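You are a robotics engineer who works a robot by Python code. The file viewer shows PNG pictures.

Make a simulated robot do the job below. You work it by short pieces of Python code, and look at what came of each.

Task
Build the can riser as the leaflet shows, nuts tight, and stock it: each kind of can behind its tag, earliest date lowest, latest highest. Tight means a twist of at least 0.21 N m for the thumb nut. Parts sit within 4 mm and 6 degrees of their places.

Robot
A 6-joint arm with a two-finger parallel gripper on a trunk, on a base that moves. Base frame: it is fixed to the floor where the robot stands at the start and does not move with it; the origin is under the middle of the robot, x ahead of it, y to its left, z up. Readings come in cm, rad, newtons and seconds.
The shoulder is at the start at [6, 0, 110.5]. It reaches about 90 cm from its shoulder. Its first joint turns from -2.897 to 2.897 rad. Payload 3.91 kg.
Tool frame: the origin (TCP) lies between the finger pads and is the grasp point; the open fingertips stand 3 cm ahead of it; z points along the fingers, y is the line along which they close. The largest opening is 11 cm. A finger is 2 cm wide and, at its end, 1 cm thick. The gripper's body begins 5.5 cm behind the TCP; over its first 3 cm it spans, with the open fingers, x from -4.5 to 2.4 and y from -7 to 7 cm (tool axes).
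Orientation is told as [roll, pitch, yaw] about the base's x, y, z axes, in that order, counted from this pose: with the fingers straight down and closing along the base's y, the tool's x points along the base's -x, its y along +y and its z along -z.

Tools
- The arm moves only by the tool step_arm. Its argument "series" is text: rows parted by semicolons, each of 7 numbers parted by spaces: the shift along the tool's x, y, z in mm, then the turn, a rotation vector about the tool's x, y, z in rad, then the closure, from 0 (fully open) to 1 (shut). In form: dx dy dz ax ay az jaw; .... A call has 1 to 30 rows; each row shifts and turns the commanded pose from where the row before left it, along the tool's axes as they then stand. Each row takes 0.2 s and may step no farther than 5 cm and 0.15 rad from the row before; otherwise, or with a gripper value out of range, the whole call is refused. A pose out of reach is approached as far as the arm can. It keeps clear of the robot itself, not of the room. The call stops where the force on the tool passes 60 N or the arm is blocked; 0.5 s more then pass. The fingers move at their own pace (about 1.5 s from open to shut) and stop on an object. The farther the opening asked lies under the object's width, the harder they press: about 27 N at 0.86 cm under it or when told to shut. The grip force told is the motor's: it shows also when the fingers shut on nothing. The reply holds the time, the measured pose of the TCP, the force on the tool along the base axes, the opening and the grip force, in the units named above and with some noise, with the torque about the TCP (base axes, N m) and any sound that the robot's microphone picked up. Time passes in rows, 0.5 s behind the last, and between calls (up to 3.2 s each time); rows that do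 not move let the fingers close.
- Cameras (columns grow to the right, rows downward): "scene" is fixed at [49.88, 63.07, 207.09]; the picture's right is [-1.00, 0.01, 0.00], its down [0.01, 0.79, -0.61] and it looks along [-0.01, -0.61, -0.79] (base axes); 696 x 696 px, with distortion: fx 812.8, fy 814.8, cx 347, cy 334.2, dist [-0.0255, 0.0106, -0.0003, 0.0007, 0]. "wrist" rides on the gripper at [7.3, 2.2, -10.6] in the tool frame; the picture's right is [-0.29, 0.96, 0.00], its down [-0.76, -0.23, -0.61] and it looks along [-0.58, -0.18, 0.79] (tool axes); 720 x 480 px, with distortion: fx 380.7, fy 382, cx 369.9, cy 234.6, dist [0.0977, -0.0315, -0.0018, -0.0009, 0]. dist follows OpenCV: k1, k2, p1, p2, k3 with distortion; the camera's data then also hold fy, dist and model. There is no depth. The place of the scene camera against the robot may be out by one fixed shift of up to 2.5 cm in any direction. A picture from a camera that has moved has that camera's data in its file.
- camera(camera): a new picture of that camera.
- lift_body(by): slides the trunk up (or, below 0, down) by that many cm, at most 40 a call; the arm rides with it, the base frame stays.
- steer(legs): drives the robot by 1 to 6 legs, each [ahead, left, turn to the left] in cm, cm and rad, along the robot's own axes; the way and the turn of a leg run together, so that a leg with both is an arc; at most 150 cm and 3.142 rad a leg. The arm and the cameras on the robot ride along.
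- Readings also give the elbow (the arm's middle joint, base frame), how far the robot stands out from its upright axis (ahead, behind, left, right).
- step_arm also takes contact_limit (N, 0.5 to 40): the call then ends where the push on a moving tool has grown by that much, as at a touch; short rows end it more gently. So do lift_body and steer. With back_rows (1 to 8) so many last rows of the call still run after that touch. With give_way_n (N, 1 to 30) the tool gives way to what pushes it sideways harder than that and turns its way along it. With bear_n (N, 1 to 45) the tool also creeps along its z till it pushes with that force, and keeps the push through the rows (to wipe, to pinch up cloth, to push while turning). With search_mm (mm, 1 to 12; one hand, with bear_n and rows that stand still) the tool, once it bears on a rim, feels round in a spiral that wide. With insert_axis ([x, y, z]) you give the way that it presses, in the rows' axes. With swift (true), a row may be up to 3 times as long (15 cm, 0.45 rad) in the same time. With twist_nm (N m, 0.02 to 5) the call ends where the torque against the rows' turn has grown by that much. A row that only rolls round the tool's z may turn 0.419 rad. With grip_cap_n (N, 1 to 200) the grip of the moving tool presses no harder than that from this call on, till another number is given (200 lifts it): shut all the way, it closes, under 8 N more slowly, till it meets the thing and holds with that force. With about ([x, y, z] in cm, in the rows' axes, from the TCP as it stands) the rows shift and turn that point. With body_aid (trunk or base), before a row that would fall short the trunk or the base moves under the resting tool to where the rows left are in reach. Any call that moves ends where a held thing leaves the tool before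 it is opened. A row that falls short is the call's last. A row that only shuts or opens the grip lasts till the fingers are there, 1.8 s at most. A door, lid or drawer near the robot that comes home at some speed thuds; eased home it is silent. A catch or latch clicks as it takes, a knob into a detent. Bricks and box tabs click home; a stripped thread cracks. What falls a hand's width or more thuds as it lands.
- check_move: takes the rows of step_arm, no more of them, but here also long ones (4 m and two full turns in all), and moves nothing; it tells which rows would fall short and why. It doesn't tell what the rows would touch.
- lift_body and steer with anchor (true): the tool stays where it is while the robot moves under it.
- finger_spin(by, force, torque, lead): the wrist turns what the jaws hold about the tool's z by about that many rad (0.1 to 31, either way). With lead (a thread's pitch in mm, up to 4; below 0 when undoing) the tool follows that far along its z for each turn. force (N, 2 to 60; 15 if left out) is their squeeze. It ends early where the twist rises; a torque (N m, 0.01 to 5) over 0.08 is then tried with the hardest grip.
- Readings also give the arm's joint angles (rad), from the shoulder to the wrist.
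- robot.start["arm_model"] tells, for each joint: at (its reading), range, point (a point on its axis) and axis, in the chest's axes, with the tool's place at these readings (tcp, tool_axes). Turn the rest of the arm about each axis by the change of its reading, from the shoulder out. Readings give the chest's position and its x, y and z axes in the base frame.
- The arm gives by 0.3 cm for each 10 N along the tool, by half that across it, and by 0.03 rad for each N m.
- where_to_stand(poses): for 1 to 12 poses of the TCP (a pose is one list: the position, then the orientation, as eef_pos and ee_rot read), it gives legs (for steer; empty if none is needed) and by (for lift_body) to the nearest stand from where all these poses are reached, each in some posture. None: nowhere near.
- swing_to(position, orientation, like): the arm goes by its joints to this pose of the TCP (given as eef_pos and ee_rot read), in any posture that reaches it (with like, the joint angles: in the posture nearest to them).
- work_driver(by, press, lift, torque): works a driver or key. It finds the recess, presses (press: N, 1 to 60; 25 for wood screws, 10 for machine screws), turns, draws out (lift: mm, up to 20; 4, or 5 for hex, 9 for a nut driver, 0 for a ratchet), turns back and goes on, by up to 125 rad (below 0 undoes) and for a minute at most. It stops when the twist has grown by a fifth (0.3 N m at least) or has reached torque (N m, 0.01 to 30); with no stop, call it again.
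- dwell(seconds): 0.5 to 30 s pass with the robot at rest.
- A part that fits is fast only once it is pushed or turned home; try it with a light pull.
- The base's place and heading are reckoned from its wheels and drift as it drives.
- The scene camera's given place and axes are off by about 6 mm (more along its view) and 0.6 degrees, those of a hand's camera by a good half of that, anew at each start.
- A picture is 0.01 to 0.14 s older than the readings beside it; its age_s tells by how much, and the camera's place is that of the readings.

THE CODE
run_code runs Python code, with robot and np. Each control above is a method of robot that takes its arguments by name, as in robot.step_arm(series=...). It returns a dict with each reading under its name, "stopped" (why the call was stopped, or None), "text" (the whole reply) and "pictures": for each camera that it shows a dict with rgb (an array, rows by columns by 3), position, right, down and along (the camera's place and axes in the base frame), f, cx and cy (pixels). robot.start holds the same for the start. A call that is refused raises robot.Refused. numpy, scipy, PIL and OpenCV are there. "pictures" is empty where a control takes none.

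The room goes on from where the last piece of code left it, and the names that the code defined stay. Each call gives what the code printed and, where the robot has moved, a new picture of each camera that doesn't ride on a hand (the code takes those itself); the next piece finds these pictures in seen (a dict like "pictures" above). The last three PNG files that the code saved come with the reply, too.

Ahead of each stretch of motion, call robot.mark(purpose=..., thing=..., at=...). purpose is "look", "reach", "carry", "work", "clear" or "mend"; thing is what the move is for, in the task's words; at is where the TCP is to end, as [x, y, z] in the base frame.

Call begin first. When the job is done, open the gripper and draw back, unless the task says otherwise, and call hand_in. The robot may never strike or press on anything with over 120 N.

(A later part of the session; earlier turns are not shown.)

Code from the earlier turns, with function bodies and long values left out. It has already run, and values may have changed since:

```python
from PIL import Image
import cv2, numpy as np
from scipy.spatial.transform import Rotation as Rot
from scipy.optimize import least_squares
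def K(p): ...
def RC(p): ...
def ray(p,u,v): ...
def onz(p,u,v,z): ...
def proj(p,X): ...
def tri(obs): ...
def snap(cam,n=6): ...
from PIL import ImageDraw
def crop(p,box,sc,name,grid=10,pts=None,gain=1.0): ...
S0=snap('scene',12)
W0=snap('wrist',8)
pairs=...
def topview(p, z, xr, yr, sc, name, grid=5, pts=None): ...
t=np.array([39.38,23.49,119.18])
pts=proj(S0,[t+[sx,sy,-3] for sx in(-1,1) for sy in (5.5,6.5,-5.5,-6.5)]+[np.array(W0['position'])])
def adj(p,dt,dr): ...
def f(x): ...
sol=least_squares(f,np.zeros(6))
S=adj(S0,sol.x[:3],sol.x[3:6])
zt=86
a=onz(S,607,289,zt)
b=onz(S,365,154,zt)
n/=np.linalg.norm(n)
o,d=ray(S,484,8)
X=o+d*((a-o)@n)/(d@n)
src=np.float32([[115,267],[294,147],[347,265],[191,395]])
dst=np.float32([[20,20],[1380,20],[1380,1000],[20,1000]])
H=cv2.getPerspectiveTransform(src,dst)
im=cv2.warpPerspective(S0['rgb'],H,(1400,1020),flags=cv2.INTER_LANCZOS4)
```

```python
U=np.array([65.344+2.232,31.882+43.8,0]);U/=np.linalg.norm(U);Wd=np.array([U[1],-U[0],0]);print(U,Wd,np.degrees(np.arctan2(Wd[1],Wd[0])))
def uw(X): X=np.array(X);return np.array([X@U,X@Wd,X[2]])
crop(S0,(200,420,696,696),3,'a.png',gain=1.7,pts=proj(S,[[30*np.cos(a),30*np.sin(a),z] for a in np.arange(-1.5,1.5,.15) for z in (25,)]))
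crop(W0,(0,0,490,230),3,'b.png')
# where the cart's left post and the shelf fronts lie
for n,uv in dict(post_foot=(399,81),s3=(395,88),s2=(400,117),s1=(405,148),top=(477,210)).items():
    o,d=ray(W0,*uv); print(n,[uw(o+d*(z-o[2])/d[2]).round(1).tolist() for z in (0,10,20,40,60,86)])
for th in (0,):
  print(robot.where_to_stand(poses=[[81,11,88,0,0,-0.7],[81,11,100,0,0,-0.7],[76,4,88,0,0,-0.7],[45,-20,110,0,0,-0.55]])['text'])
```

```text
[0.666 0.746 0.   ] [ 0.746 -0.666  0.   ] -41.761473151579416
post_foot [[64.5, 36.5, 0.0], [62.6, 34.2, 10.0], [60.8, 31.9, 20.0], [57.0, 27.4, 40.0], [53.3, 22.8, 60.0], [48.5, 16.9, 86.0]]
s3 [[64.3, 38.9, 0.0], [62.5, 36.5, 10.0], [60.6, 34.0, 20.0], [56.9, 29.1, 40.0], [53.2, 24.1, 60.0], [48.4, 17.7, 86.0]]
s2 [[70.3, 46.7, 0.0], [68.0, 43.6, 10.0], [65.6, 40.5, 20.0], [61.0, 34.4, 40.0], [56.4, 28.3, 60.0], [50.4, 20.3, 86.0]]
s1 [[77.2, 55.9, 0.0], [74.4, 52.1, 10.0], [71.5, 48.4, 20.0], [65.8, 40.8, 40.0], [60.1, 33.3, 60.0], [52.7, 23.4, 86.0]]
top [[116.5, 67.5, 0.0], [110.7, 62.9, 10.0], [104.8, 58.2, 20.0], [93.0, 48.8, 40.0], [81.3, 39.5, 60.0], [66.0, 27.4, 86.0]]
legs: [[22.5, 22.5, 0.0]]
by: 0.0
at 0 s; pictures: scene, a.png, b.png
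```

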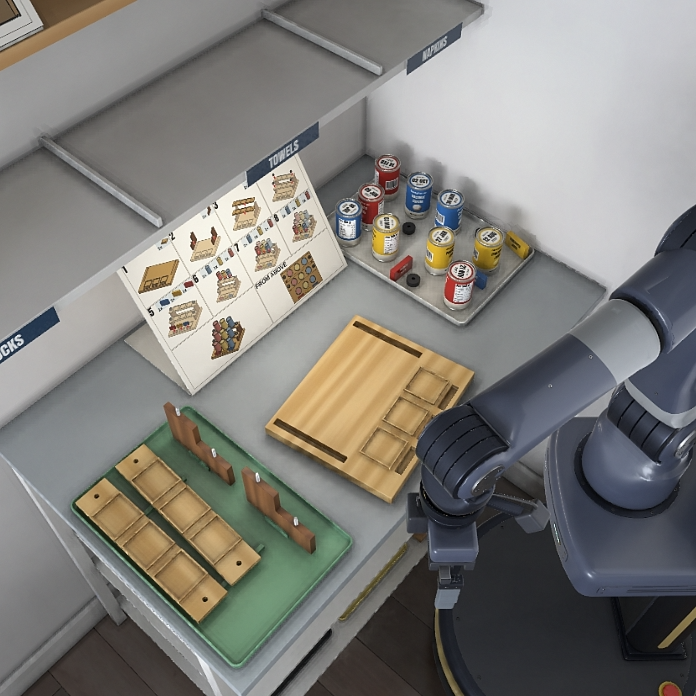

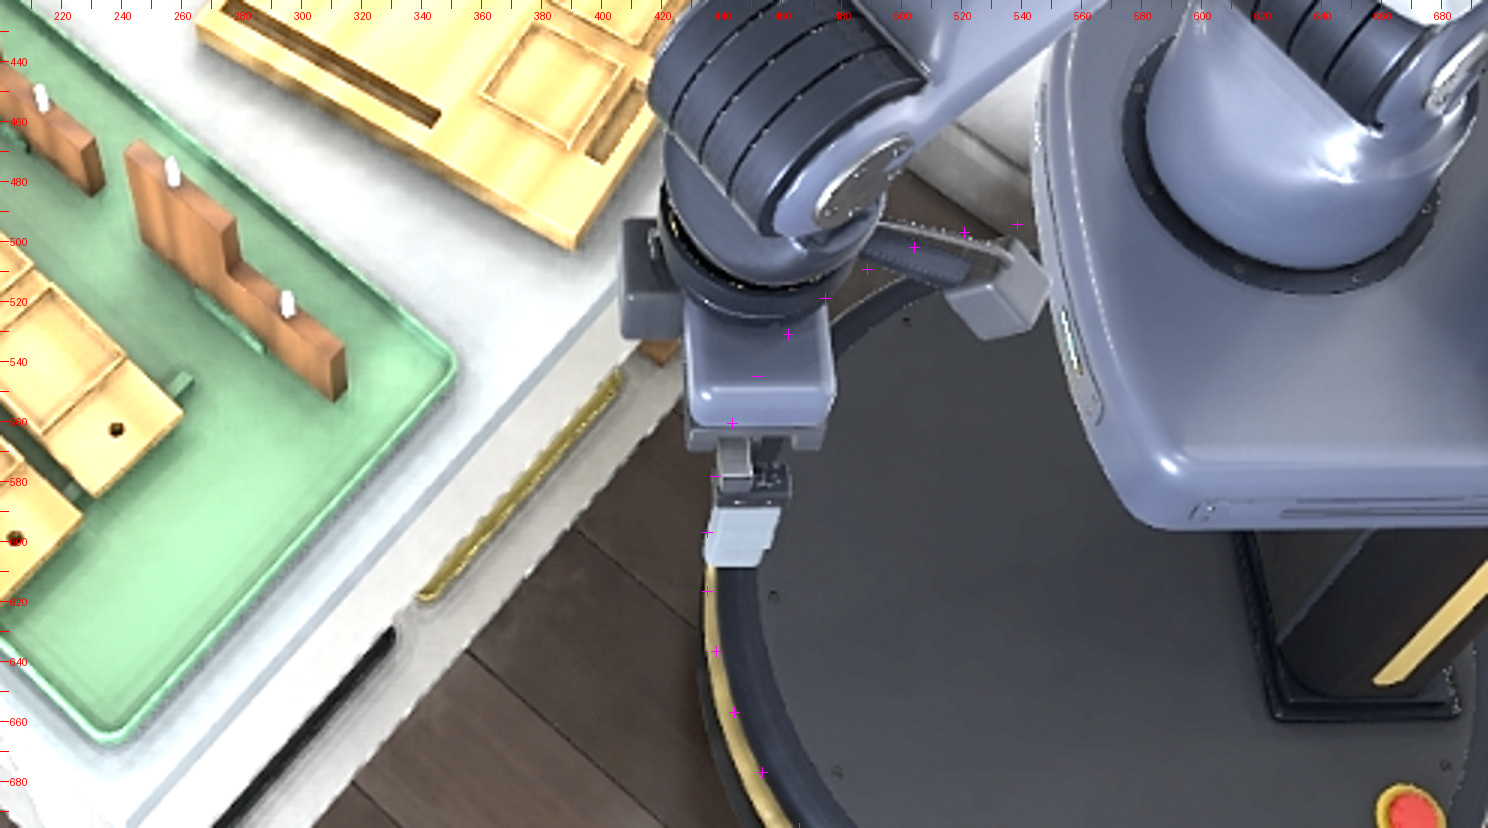

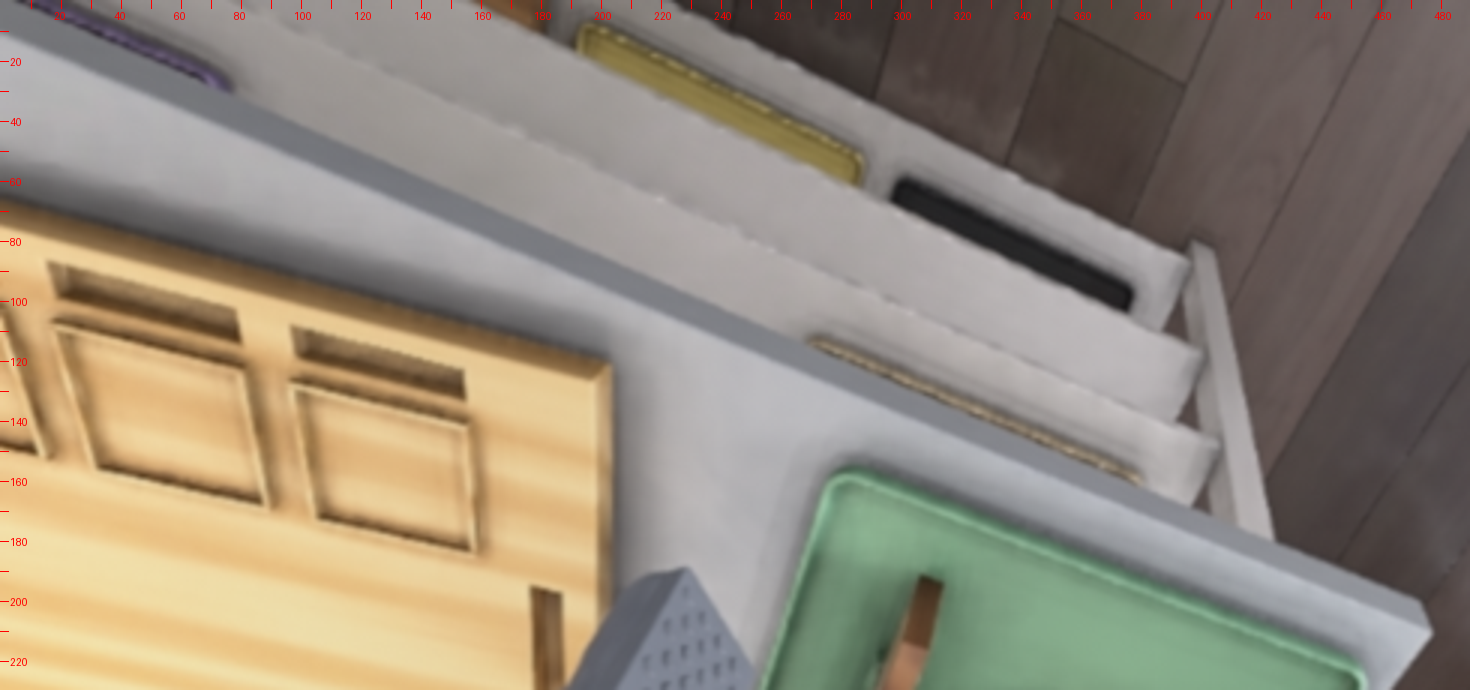

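```python
R0=np.diag([-1.,1,-1])
def Rof(rpy): return Rot.from_euler('xyz',rpy).as_matrix()@R0
def rpyof(R): return Rot.from_matrix(R@R0).as_euler('xyz')
last={}
def upd(r,show=True):
    global last
    last=r
    if show: print('t',r['time'],'pos',r['eef_pos'],'rot',r['ee_rot'],'F',r['ft_force'],'T',r['ft_torque'],'w',r['grip_width'],'g',r['grasp_force'],'stop',r['stopped'])
    return r
def pose(): return np.array(last['eef_pos'],float),Rof(last['ee_rot'])
shots={}
def shot(name,n=5):
    p=snap('wrist',n);p['tcp'],p['R']=pose();p['w']=last['grip_width'];shots[name]=p;return p
a=robot.camera(camera='wrist')['pictures']['wrist']['rgb'].astype(float);b=robot.camera(camera='wrist')['pictures']['wrist']['rgb']
print('noise',(a-b).std())
robot.mark(purpose='reach',thing='side panel',at=[55.7,3.1,119])
r=upd(robot.steer(legs=[[10.7,11.9,-0.73]]));print(r['text'])
W1=shot('w1');S1=snap('scene',8)
Image.fromarray(W1['rgb']).resize((1440,960),Image.BICUBIC).save('a.png')
```

```text
noise 4.6948278038245155
t 2.4 pos [58.89, -0.94, 119.27] rot [-0.002, -0.001, -0.713] F [0.7, 0.6, -0.6] T [0.0, -0.03, 0.03] w 11.01 g 0.1 stop None
time: 2.4
eef_pos: [58.89, -0.94, 119.27]
ee_rot: [-0.002, -0.001, -0.713]
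ft_force: [0.7, 0.6, -0.6]
ft_torque: [0.0, -0.03, 0.03]
grip_width: 11.01
grasp_force: 0.1
joint angles: [-0.611, 0.29, 0.0, 1.382, 0.0, 1.47, 0.611]
elbow: [25.88, 2.63, 146.27]
trunk travel left (down, up): [-54.5, 4.5]
robot x, y, heading: [13.65, 6.97, -0.711]
stands out: [44.7, 29.6, 30.4, 29.6]
chest position: [14.02, 7.15, 110.48]
chest axes: [[0.7569, -0.6536, -0.0002], [0.6536, 0.7569, -0.0007], [0.0006, 0.0004, 1.0]]
at 2 s; pictures: scene, a.png
```

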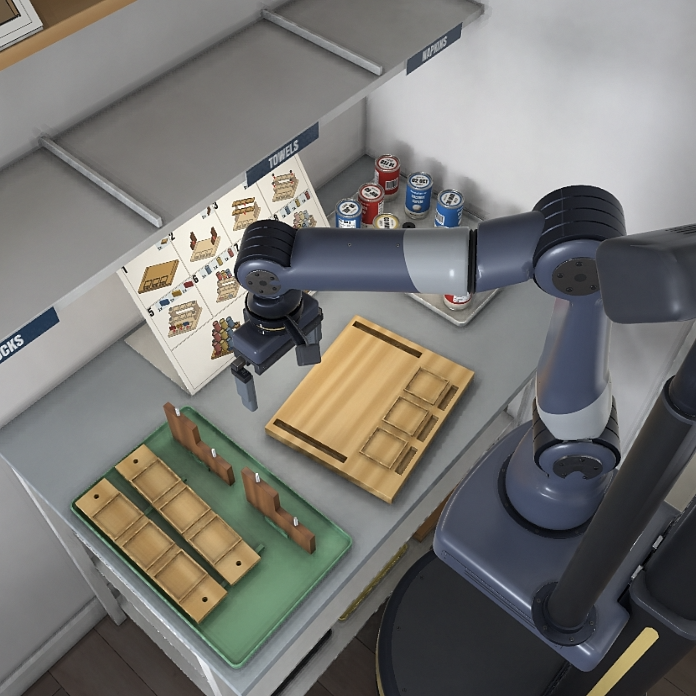

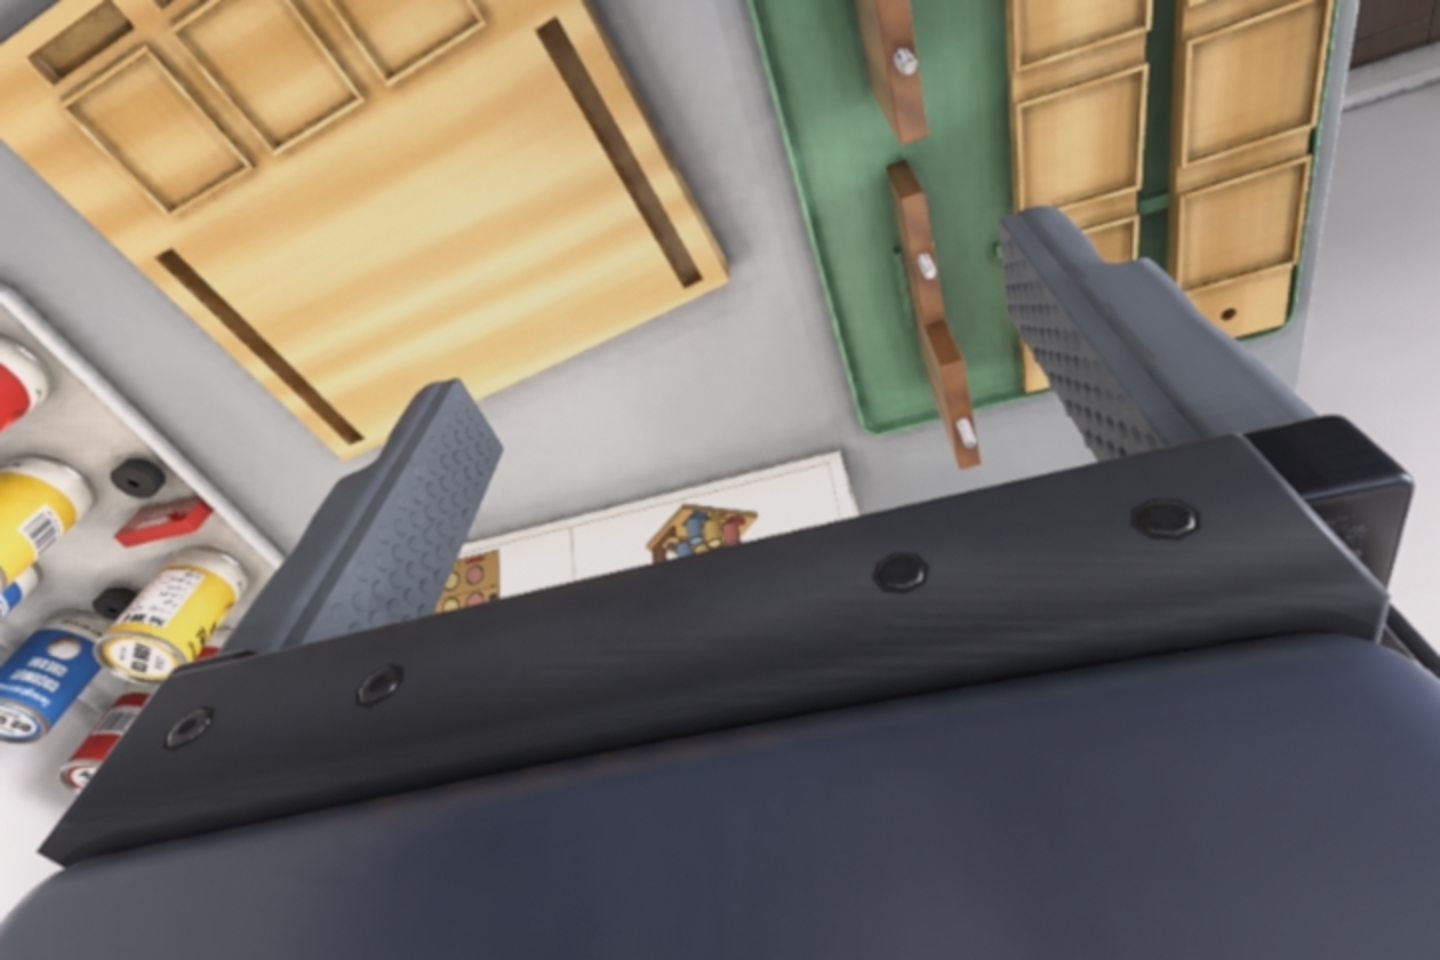

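```python
crop(W1,(0,0,200,240),5,'a.png')
crop(W1,(160,0,380,160),6,'b.png')
crop(W1,(420,0,680,240),5,'c.png')
```

```text
at 2 s; pictures: a.png, b.png, c.png
```

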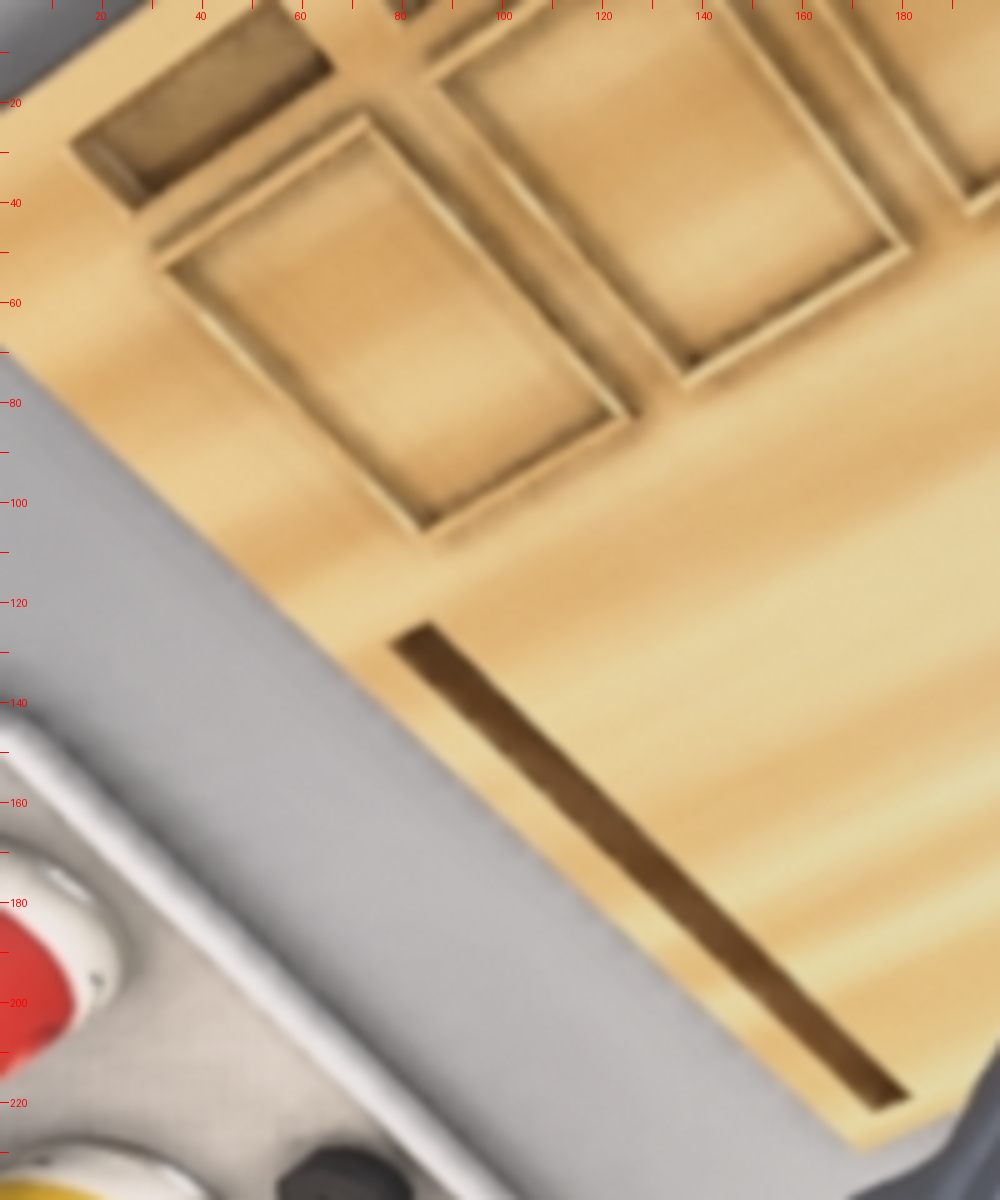

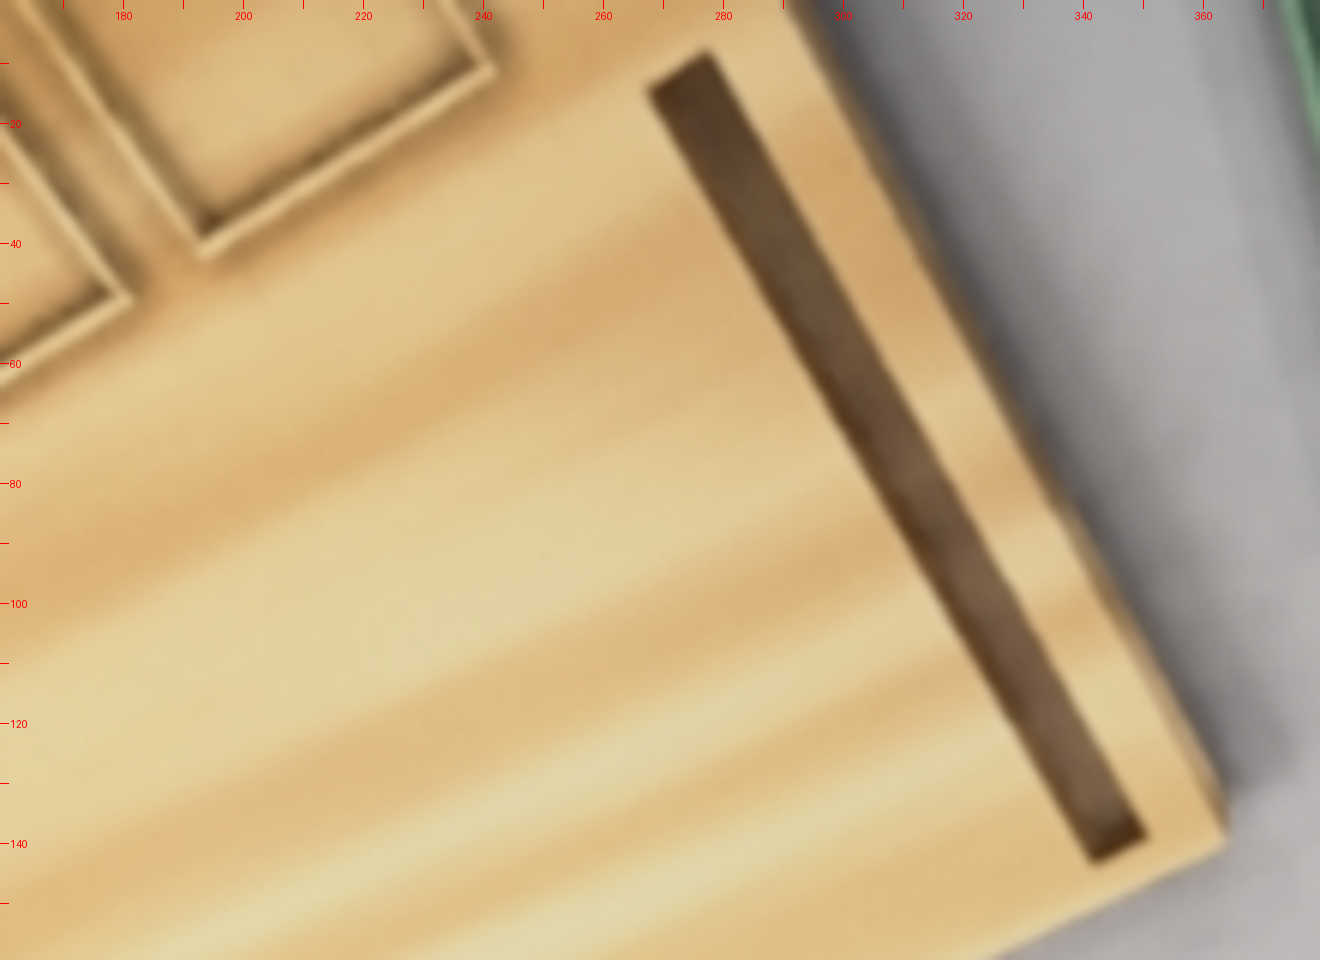

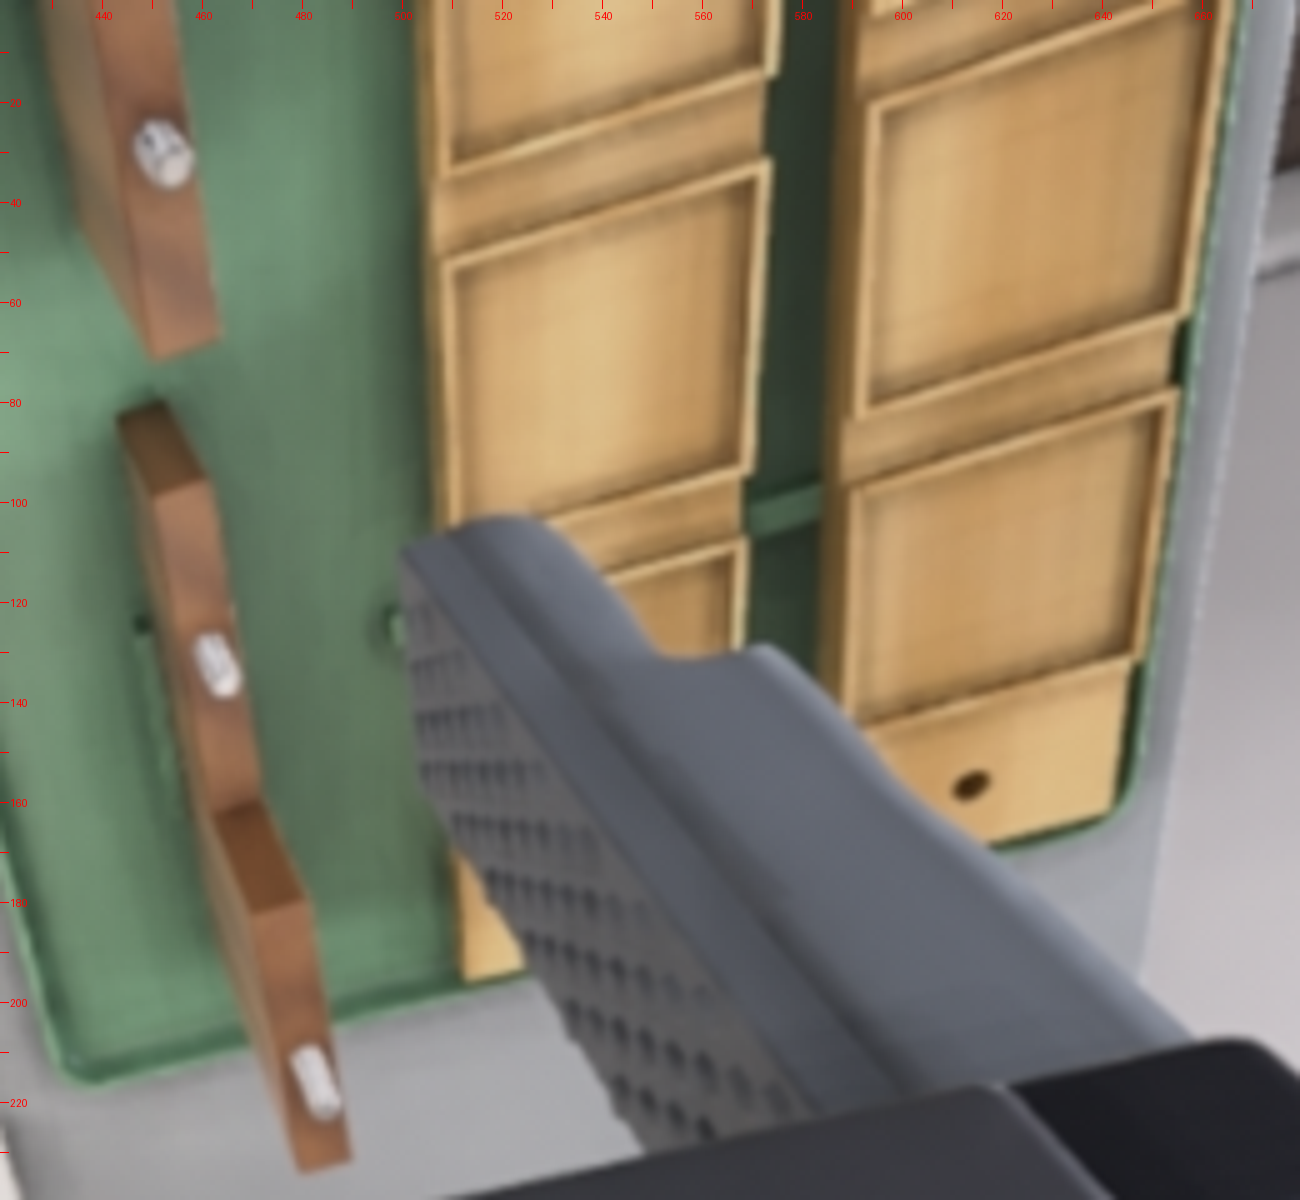

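```python
def c2p(x0,y0,sc): return lambda X,Y:(x0+X/sc-.5,y0+Y/sc-.5)
def Rz(a): c,s=np.cos(a),np.sin(a);return np.array([[c,-s,0],[s,c,0],[0,0,1]])
def fproj(c,X):
    Xc=(np.atleast_2d(X)-c['position'])@c['Rc'];x=Xc[:,0]/Xc[:,2];y=Xc[:,1]/Xc[:,2];k1,k2,p1,p2,k3=c['dist'];r2=x*x+y*y
    f=1+k1*r2+k2*r2**2
    return np.stack([c['f']*(x*f+2*p1*x*y+p2*(r2+2*x*x))+c['cx'],c['fy']*(y*f+p1*(r2+2*y*y)+2*p2*x*y)+c['cy']],1)
W0['tcp'],W0['R']=np.array(robot.start['eef_pos']),Rof(robot.start['ee_rot']);shots['w0']=W0;shots['s0']=S0;shots['s1']=S1
# parameters: name -> value, prior mean, prior sigma
P={};PR={}
def par(n,v,s): P[n]=np.atleast_1d(np.array(v,float)).copy();PR[n]=(P[n].copy(),np.ones_like(P[n])*np.array(s,float))
par('mount',np.zeros(6),[.25]*3+[.005]*3)
par('scene',np.zeros(6),[1.5]*3+[.012]*3)
par('odo0',np.zeros(3),[.6,.6,.012])
par('board',[49,-20,87.4,-0.55],[5,5,3,.2]);par('slot',[12,15.2,1.4],[2,2,.5])
par('pA',[60,5,85.5,-0.73],[5,5,3,.2]);par('pB',[72,-5,85.5,-0.73],[5,5,3,.2])
par('panel',[15,1.2,5,10,0,-3.75,3.75,1.9],[2,.5,2,2,1,1,1,1])  # L,T,h1,h2,step,stud1,stud2,stud height
ODO={'w0':'odo0'}
def cam(n,P=P):
    p=shots[n];c={k:p[k] for k in('f','fy','cx','cy','dist','rgb')}
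    pos=np.array(p['position'],float);R=p.setdefault('_R',None)
    if R is None: R=p['_R']=RC(p)
    if n[0]=='s':
        x=P[p.get('sc','scene')];pos=pos+x[:3];R=Rot.from_rotvec(x[3:]).as_matrix()@R
    else:
        x=P['mount'];Rt=p['R'];pos=pos+Rt@x[:3];R=Rot.from_rotvec(Rt@x[3:]).as_matrix()@R
        if 'n_'+n in P:
            x=P['n_'+n];dR=Rot.from_rotvec(x[3:]).as_matrix();pos=p['tcp']+dR@(pos-p['tcp'])+x[:3];R=dR@R
        if n in ODO:
            x=P[ODO[n]];pos=Rz(x[2])@pos+[x[0],x[1],0];R=Rz(x[2])@R
    c['position']=pos;c['Rc']=R;c['right'],c['down'],c['along']=R.T
    return c
def loc(o,v): return o[:3]+np.array(v,float)@Rz(o[3]).T
def slotpt(side,fb,io):  # side +1 left; fb +1 back; io +1 outer
    return lambda P: loc(P['board'],[fb*P['slot'][1]/2,side*(P['slot'][0]+io*P['slot'][2]/2),0])
def panloc(P,k,lr):
    L,T,h1,h2,st,s1,s2,sh=P['panel']
    a,z={'bf':(-L/2,0),'lf':(-L/2,h1),'lb':(st,h1),'hf':(st,h2),'hb':(L/2,h2),'bb':(L/2,0),'s1':(s1,h1+sh),'s2':(s2,h2+sh),'s1b':(s1,h1),'s2b':(s2,h2)}[k]
    return [a,lr*T/2,z]
def panpt(n,k,lr): return lambda P: loc(P[n],panloc(P,k,lr))
OBS=[] # (shot, fn, uv, sigma)
EDG={} # key -> (shot, fnA, fnB, pts, sigma)
def ob(n,fn,uv,s=.6): OBS.append((n,fn,np.array(uv),s))
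c=c2p(60,390,4)
for k,lr,xy in [('hb',1,(726,322)),('hb',-1,(745,306)),('hf',1,(856,427)),('hf',-1,(875,410)),('lf',1,(1000,593)),('lf',-1,(1019,577)),('bf',1,(1005,656)),('bf',-1,(1023,640)),('s2',0,(790,336)),('s1',0,(943,514))]: ob('s0',panpt('pA',k,lr),c(*xy))
for k,lr,xy in [('hb',1,(414,63)),('hb',-1,(433,47)),('hf',1,(529,158)),('hf',-1,(548,142)),('lf',1,(665,315)),('lf',-1,(684,299)),('bf',1,(681,383)),('bf',-1,(700,367)),('s2',0,(470,75)),('s1',0,(614,238))]: ob('s0',panpt('pB',k,lr),c(*xy))
c=c2p(420,0,5)
for k,lr,xy in [('hb',-1,(156,363)),('hb',1,(221,340)),('s2',0,(170,165))]: ob('w1',panpt('pA',k,lr),c(*xy))
for k,lr,xy in [('bf',-1,(116,420)),('bf',1,(163,400)),('lf',-1,(157,497)),('lf',1,(210,479)),('lb',-1,(214,818)),('lb',1,(260,801)),('hf',-1,(251,914)),('hf',1,(304,898)),('hb',-1,(301,1174)),('hb',1,(353,1160)),('s1',0,(223,683)),('s2',0,(323,1105))]: ob('w1',panpt('pB',k,lr),c(*xy))
c=c2p(0,0,5)
for a,xy in [((-1,-1,1),(388,644)),((-1,-1,-1),(429,620)),((-1,1,-1),(913,1097)),((-1,1,1),(875,1113))]: ob('w1',slotpt(*a),c(*xy),.4)
c=c2p(160,0,6)
for a,xy in [((1,-1,-1),(646,90)),((1,-1,1),(709,47)),((1,1,1),(1151,836)),((1,1,-1),(1094,867))]: ob('w1',slotpt(*a),c(*xy),.4)
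c=c2p(255,305,5)
for a,xy in [((-1,1,1),(505,78)),((-1,1,-1),(488,100)),((-1,-1,1),(838,243)),((-1,-1,-1),(822,266)),((1,1,-1),(111,565)),((1,1,1),(91,591)),((1,-1,-1),(463,763)),((1,-1,1),(445,790))]: ob('s0',slotpt(*a),c(*xy),.4)
c=c2p(0,50,3)
ob('w0',slotpt(1,-1,-1),c(530,435));ob('w0',slotpt(1,-1,1),c(562,442))
ob('w0',panpt('pA','bf',-1),c(920,425));ob('w0',panpt('pA','bf',1),c(944,432));ob('w0',panpt('pA','s1',0),c(887,583),1)
def undist(c,uv): return cv2.undistortPointsIter(np.array(uv,float).reshape(-1,1,2),K(c),np.array(c['dist'],float),None,None,(3,50,1e-9))[:,0]
def solve(free=None,verbose=True,use=None):
    names=[n for n in P if free is None or n in free]
    x0=np.concatenate([P[n] for n in names]);ix=np.cumsum([0]+[len(P[n]) for n in names])
    obs=[o for o in OBS if use is None or o[0] in use];edg=[e for e in EDG.values() if use is None or e[0] in use]
    used={o[0] for o in obs}|{e[0] for e in edg}
    def res(x,split=False):
        Q=dict(P)
        for i,n in enumerate(names): Q[n]=x[ix[i]:ix[i+1]]
        C={n:cam(n,Q) for n in used};r=[];by={}
        for n,fn,uv,s in obs:
            e=fproj(C[n],fn(Q))[0]-uv;r.append(e/s);by.setdefault(n,[]).append(e)
        for n,fa,fb,pts,s in edg:
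            c=C[n];a=(fa(Q)-c['position'])@c['Rc'];b=(fb(Q)-c['position'])@c['Rc'];l=np.cross(a,b);l/=np.hypot(l[0],l[1])
            e=(pts@l[:2]+l[2])*c['f'];r.append(e/s);by.setdefault(n+'e',[]).append(e)
        if split: return by
        for n in names: r.append((Q[n]-PR[n][0])/PR[n][1])
        return np.concatenate(r)
    sol=least_squares(res,x0,loss='soft_l1',f_scale=2.,x_scale=np.concatenate([PR[n][1] for n in names]))
    sd=np.sqrt(np.diag(np.linalg.inv(sol.jac.T@sol.jac)))
    for i,n in enumerate(names):
        P[n]=sol.x[ix[i]:ix[i+1]].copy()
        if verbose: print(n,np.round(P[n],4).tolist(),'+-',sd[ix[i]:ix[i+1]])
    print({n:round(float(np.sqrt(np.mean(np.concatenate(v)**2))),2) for n,v in res(sol.x,True).items()})
solve()
```

```text
mount [-0.0052, 0.0534, -0.019, 0.004, 0.0007, 0.0042] +- [0.24  0.241 0.245 0.003 0.003 0.005]
scene [-0.5508, -0.3048, -0.6445, -0.0079, 0.007, 0.0289] +- [0.594 0.838 1.031 0.004 0.004 0.005]
odo0 [-0.333, 0.1412, 0.0135] +- [0.349 0.421 0.007]
board [49.44, -19.5404, 87.1877, -0.545] +- [0.3   0.4   0.597 0.005]
slot [12.8894, 14.409, 1.2597] +- [0.157 0.177 0.033]
pA [60.1907, 6.1113, 85.5956, -0.6969] +- [0.286 0.265 0.652 0.007]
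pB [74.0857, -5.5296, 85.4263, -0.6965] +- [0.386 0.314 0.634 0.006]
panel [14.1801, 1.0543, 5.5198, 9.8394, 0.1195, -3.7668, 3.9154, 1.7721] +- [0.184 0.031 0.137 0.185 0.042 0.09  0.079 0.123]
{'s0': 0.3, 'w1': 0.33, 'w0': 0.31}
at 2 s; pictures: none, as the robot has not moved
```

```python
from scipy.spatial.transform import Slerp
jaw=0.0
def J(w): return float(np.clip(1-w/11.0,0,1))
def Ry(yaw,pitch=0.): return Rz(yaw)@Rot.from_euler('y',pitch).as_matrix()@R0
def plan(wps,v=18,wv=0.6,blend=3.,start=None,ramp=0.5):
    """wps: list of (pos,R); returns sampled poses, corners rounded, eased at both ends"""
    p0,Ra=start if start is not None else pose()
    ps=[p0]+[np.array(w[0],float) for w in wps];Rs=[Ra]+[w[1] for w in wps]
    T=[0]
    for i in range(1,len(ps)):
        T.append(T[-1]+max(np.linalg.norm(ps[i]-ps[i-1])/v,Rot.from_matrix(Rs[i-1].T@Rs[i]).magnitude()/wv,1e-3))
    T=np.array(T);ps=np.array(ps);sl=Slerp(T,Rot.from_matrix(Rs))
    def pos(t):
        for i in range(1,len(T)-1):
            h=min(blend/v,(T[i]-T[i-1])/2,(T[i+1]-T[i])/2)
            if abs(t-T[i])<h:
                lin=lambda s:np.array([np.interp(s,T,ps[:,k]) for k in range(3)])
                s=(t-T[i]+h)/(2*h);return (1-s)**2*lin(T[i]-h)+2*s*(1-s)*ps[i]+s*s*lin(T[i]+h)
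        return np.array([np.interp(t,T,ps[:,k]) for k in range(3)])
    n=max(1,int(np.ceil((T[-1]+min(ramp,T[-1]))/0.2)))
    k=np.arange(n)+.5;m=max(min(ramp/0.2,n/2),1e-6)
    sp=np.minimum(1,np.minimum(k,n-k)/m);ts=np.cumsum(sp)/sp.sum()*T[-1];ts[-1]=T[-1];ts=np.minimum(ts,T[-1])
    return [(pos(t),sl(t).as_matrix()) for t in ts]
def rows(poses,jaws,start=None):
    p,R=start if start is not None else pose();out=[]
    for (q,Q),j in zip(poses,jaws):
        d=R.T@(q-p)*10;a=Rot.from_matrix(R.T@Q).as_rotvec()
        out.append('%.2f %.2f %.2f %.5f %.5f %.5f %.4f'%(*d,*a,j));p,R=q,Q
    return out
cmd=None
def move(wps,w=None,v=18,wv=0.6,blend=3.,jfrom=0.,hold=0,start=None,ramp=0.5,dry=False,**kw):
    global jaw,cmd
    ps=plan(wps,v,wv,blend,start,ramp);ps+=[ps[-1]]*hold;n=len(ps)
    j1=jaw if w is None else J(w)
    js=[jaw if i<jfrom*n else j1 for i in range(n)]
    rs=rows(ps,js,start)
    assert n<=30,n
    if dry: print(n,'rows',robot.check_move(series=';'.join(rs))['text']);return
    r=robot.step_arm(series=';'.join(rs),**kw);jaw=j1;cmd=ps[-1];upd(r)
    p,R=pose();print('  err',(p-cmd[0]).round(2),Rot.from_matrix(R@cmd[1].T).as_rotvec().round(4),'q',r['joint angles'],'trunk',r['trunk travel left (down, up)'])
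    extra=[l for l in r['text'].split('\n') if l.split(':')[0] not in ('time','eef_pos','ee_rot','ft_force','ft_torque','grip_width','grasp_force','joint angles','elbow','trunk travel left (down, up)','robot x, y, heading','stands out','chest position','chest axes')]
    if extra: print('  ',extra)
    return r
def grip(w,**kw):
    global jaw
    jaw=J(w);r=robot.step_arm(series='0 0 0 0 0 0 %.4f'%jaw,**kw);upd(r);return r
def wshot(name,n=5):
    p=shot(name,n);par('n_'+name,np.zeros(6),[.04]*3+[.0012]*3);return p
g=loc(P['pA'],[1.3,0,9.84-1.0]);print(g)
robot.mark(purpose='reach',thing='side panel',at=list(g))
move([(g+[0,0,9],Ry(P['pA'][3]))],w=4.5)
W2=wshot('w2')
Image.fromarray(W2['rgb']).resize((1440,960),Image.BICUBIC).save('a.png')
```

```text
[61.188  5.277 94.436]
t 5.1 pos [61.2, 5.17, 103.56] rot [0.001, 0.004, -0.696] F [-0.3, -0.6, 0.6] T [-0.01, 0.01, 0.03] w 4.45 g 0.1 stop None
  err [ 0.01 -0.11  0.12] [0.003 0.002 0.001] q [-0.757, 0.511, 0.0, 1.59, 0.005, 1.04, 0.738] trunk [-54.5, 4.5]
   ["joints allow a turn about the tool's z of: [2.269, -3.665]"]
at 5 s; pictures: scene, a.png
```

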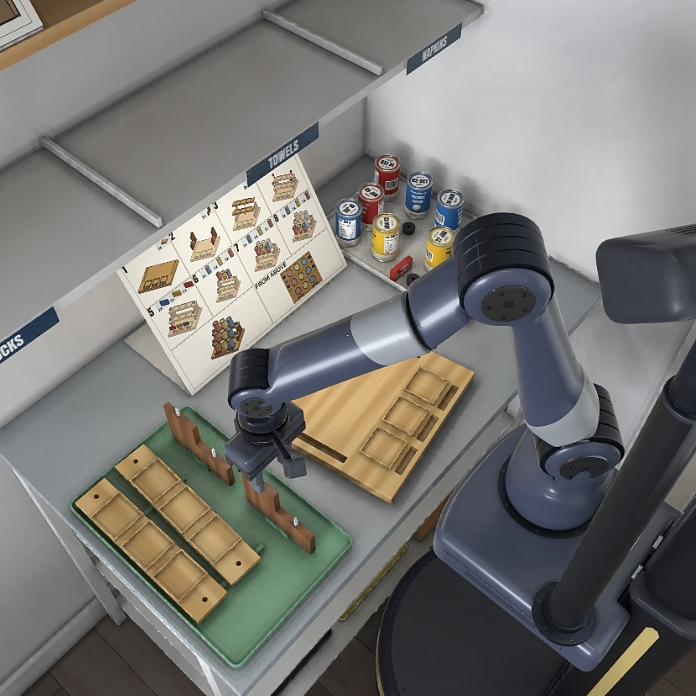

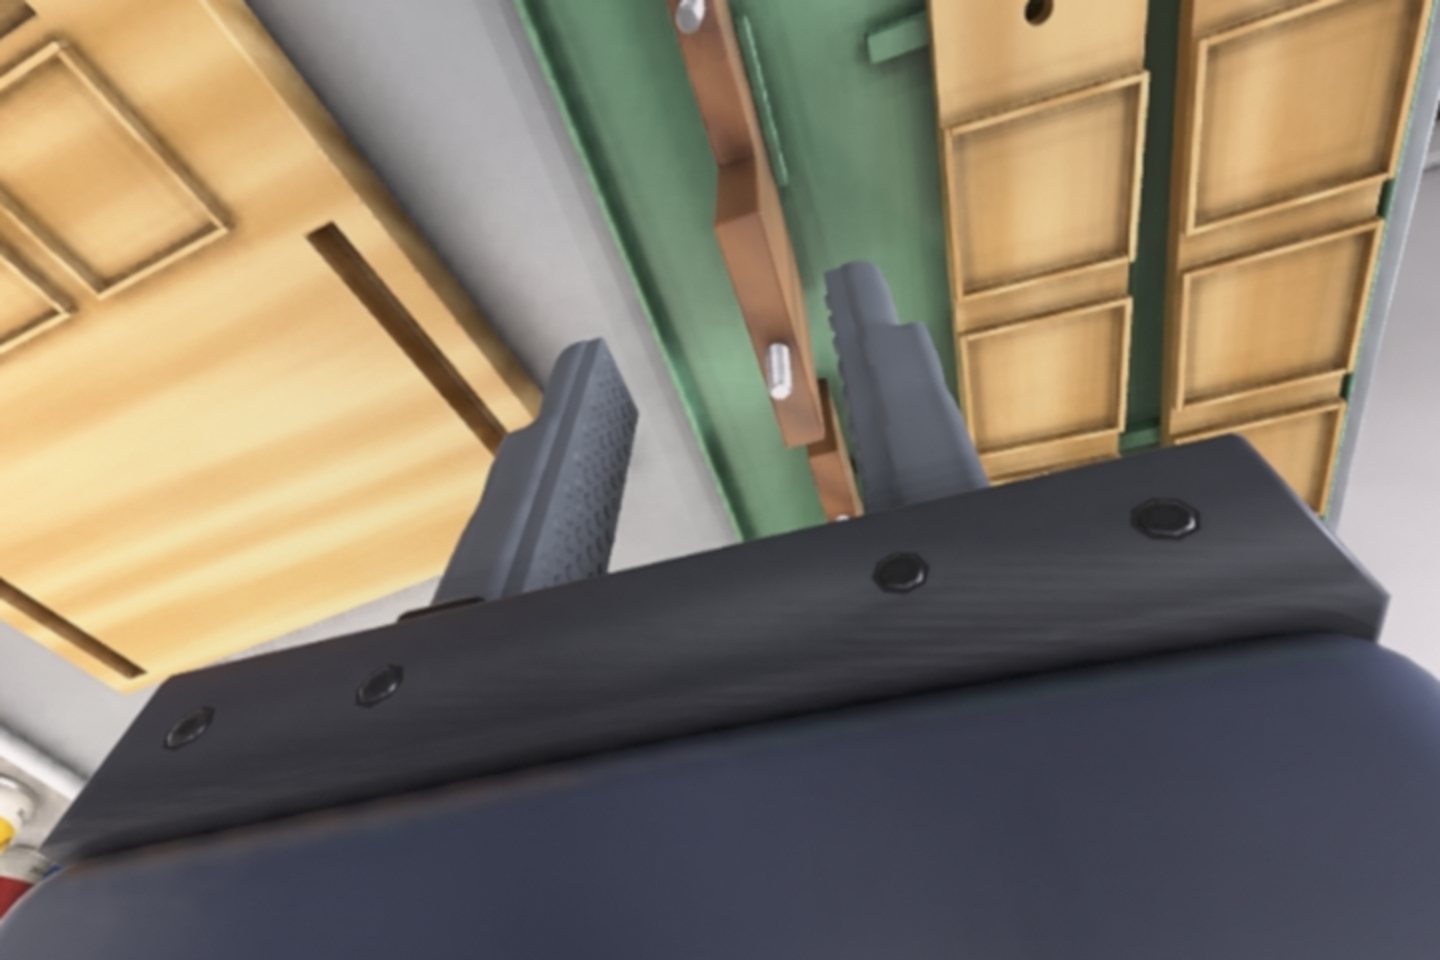

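```python
def overlay(n,box,sc,name,segs=(),pts=(),gain=1.,grid=10):
    c=cam(n);crop(c,box,sc,name,grid=grid,gain=gain,pts=fproj(c,np.array(pts)) if len(pts) else None)
    im=Image.open(name);d=ImageDraw.Draw(im)
    for a,b in segs:
        uv=fproj(c,np.linspace(a,b,12));xy=(uv-box[:2]+.5)*sc;d.line([tuple(q) for q in xy],fill=(0,255,255))
    im.save(name)
def tip(n,sx,sy): 
    p=shots[n];return p['tcp']+p['R']@[sx,sy*p['w']/2,3]
pts=[panpt('pA',k,lr)(P) for k in('lb','hf','hb') for lr in(1,-1)]+[panpt('pA',k,0)(P) for k in ('s1','s2')]+[tip('w2',a,b) for a in(1,-1) for b in (1,-1)]
overlay('w2',(270,0,470,240),5,'a.png',pts=pts)
overlay('w2',(0,80,280,360),4,'b.png',pts=[slotpt(a,b,c)(P) for a in (1,-1) for b in(1,-1) for c in (1,-1)])
overlay('w1',(200,90,540,250),4,'c.png',pts=[tip('w1',a,b) for a in(1,-1) for b in (1,-1)])
```

```text
at 5 s; pictures: a.png, b.png, c.png
```

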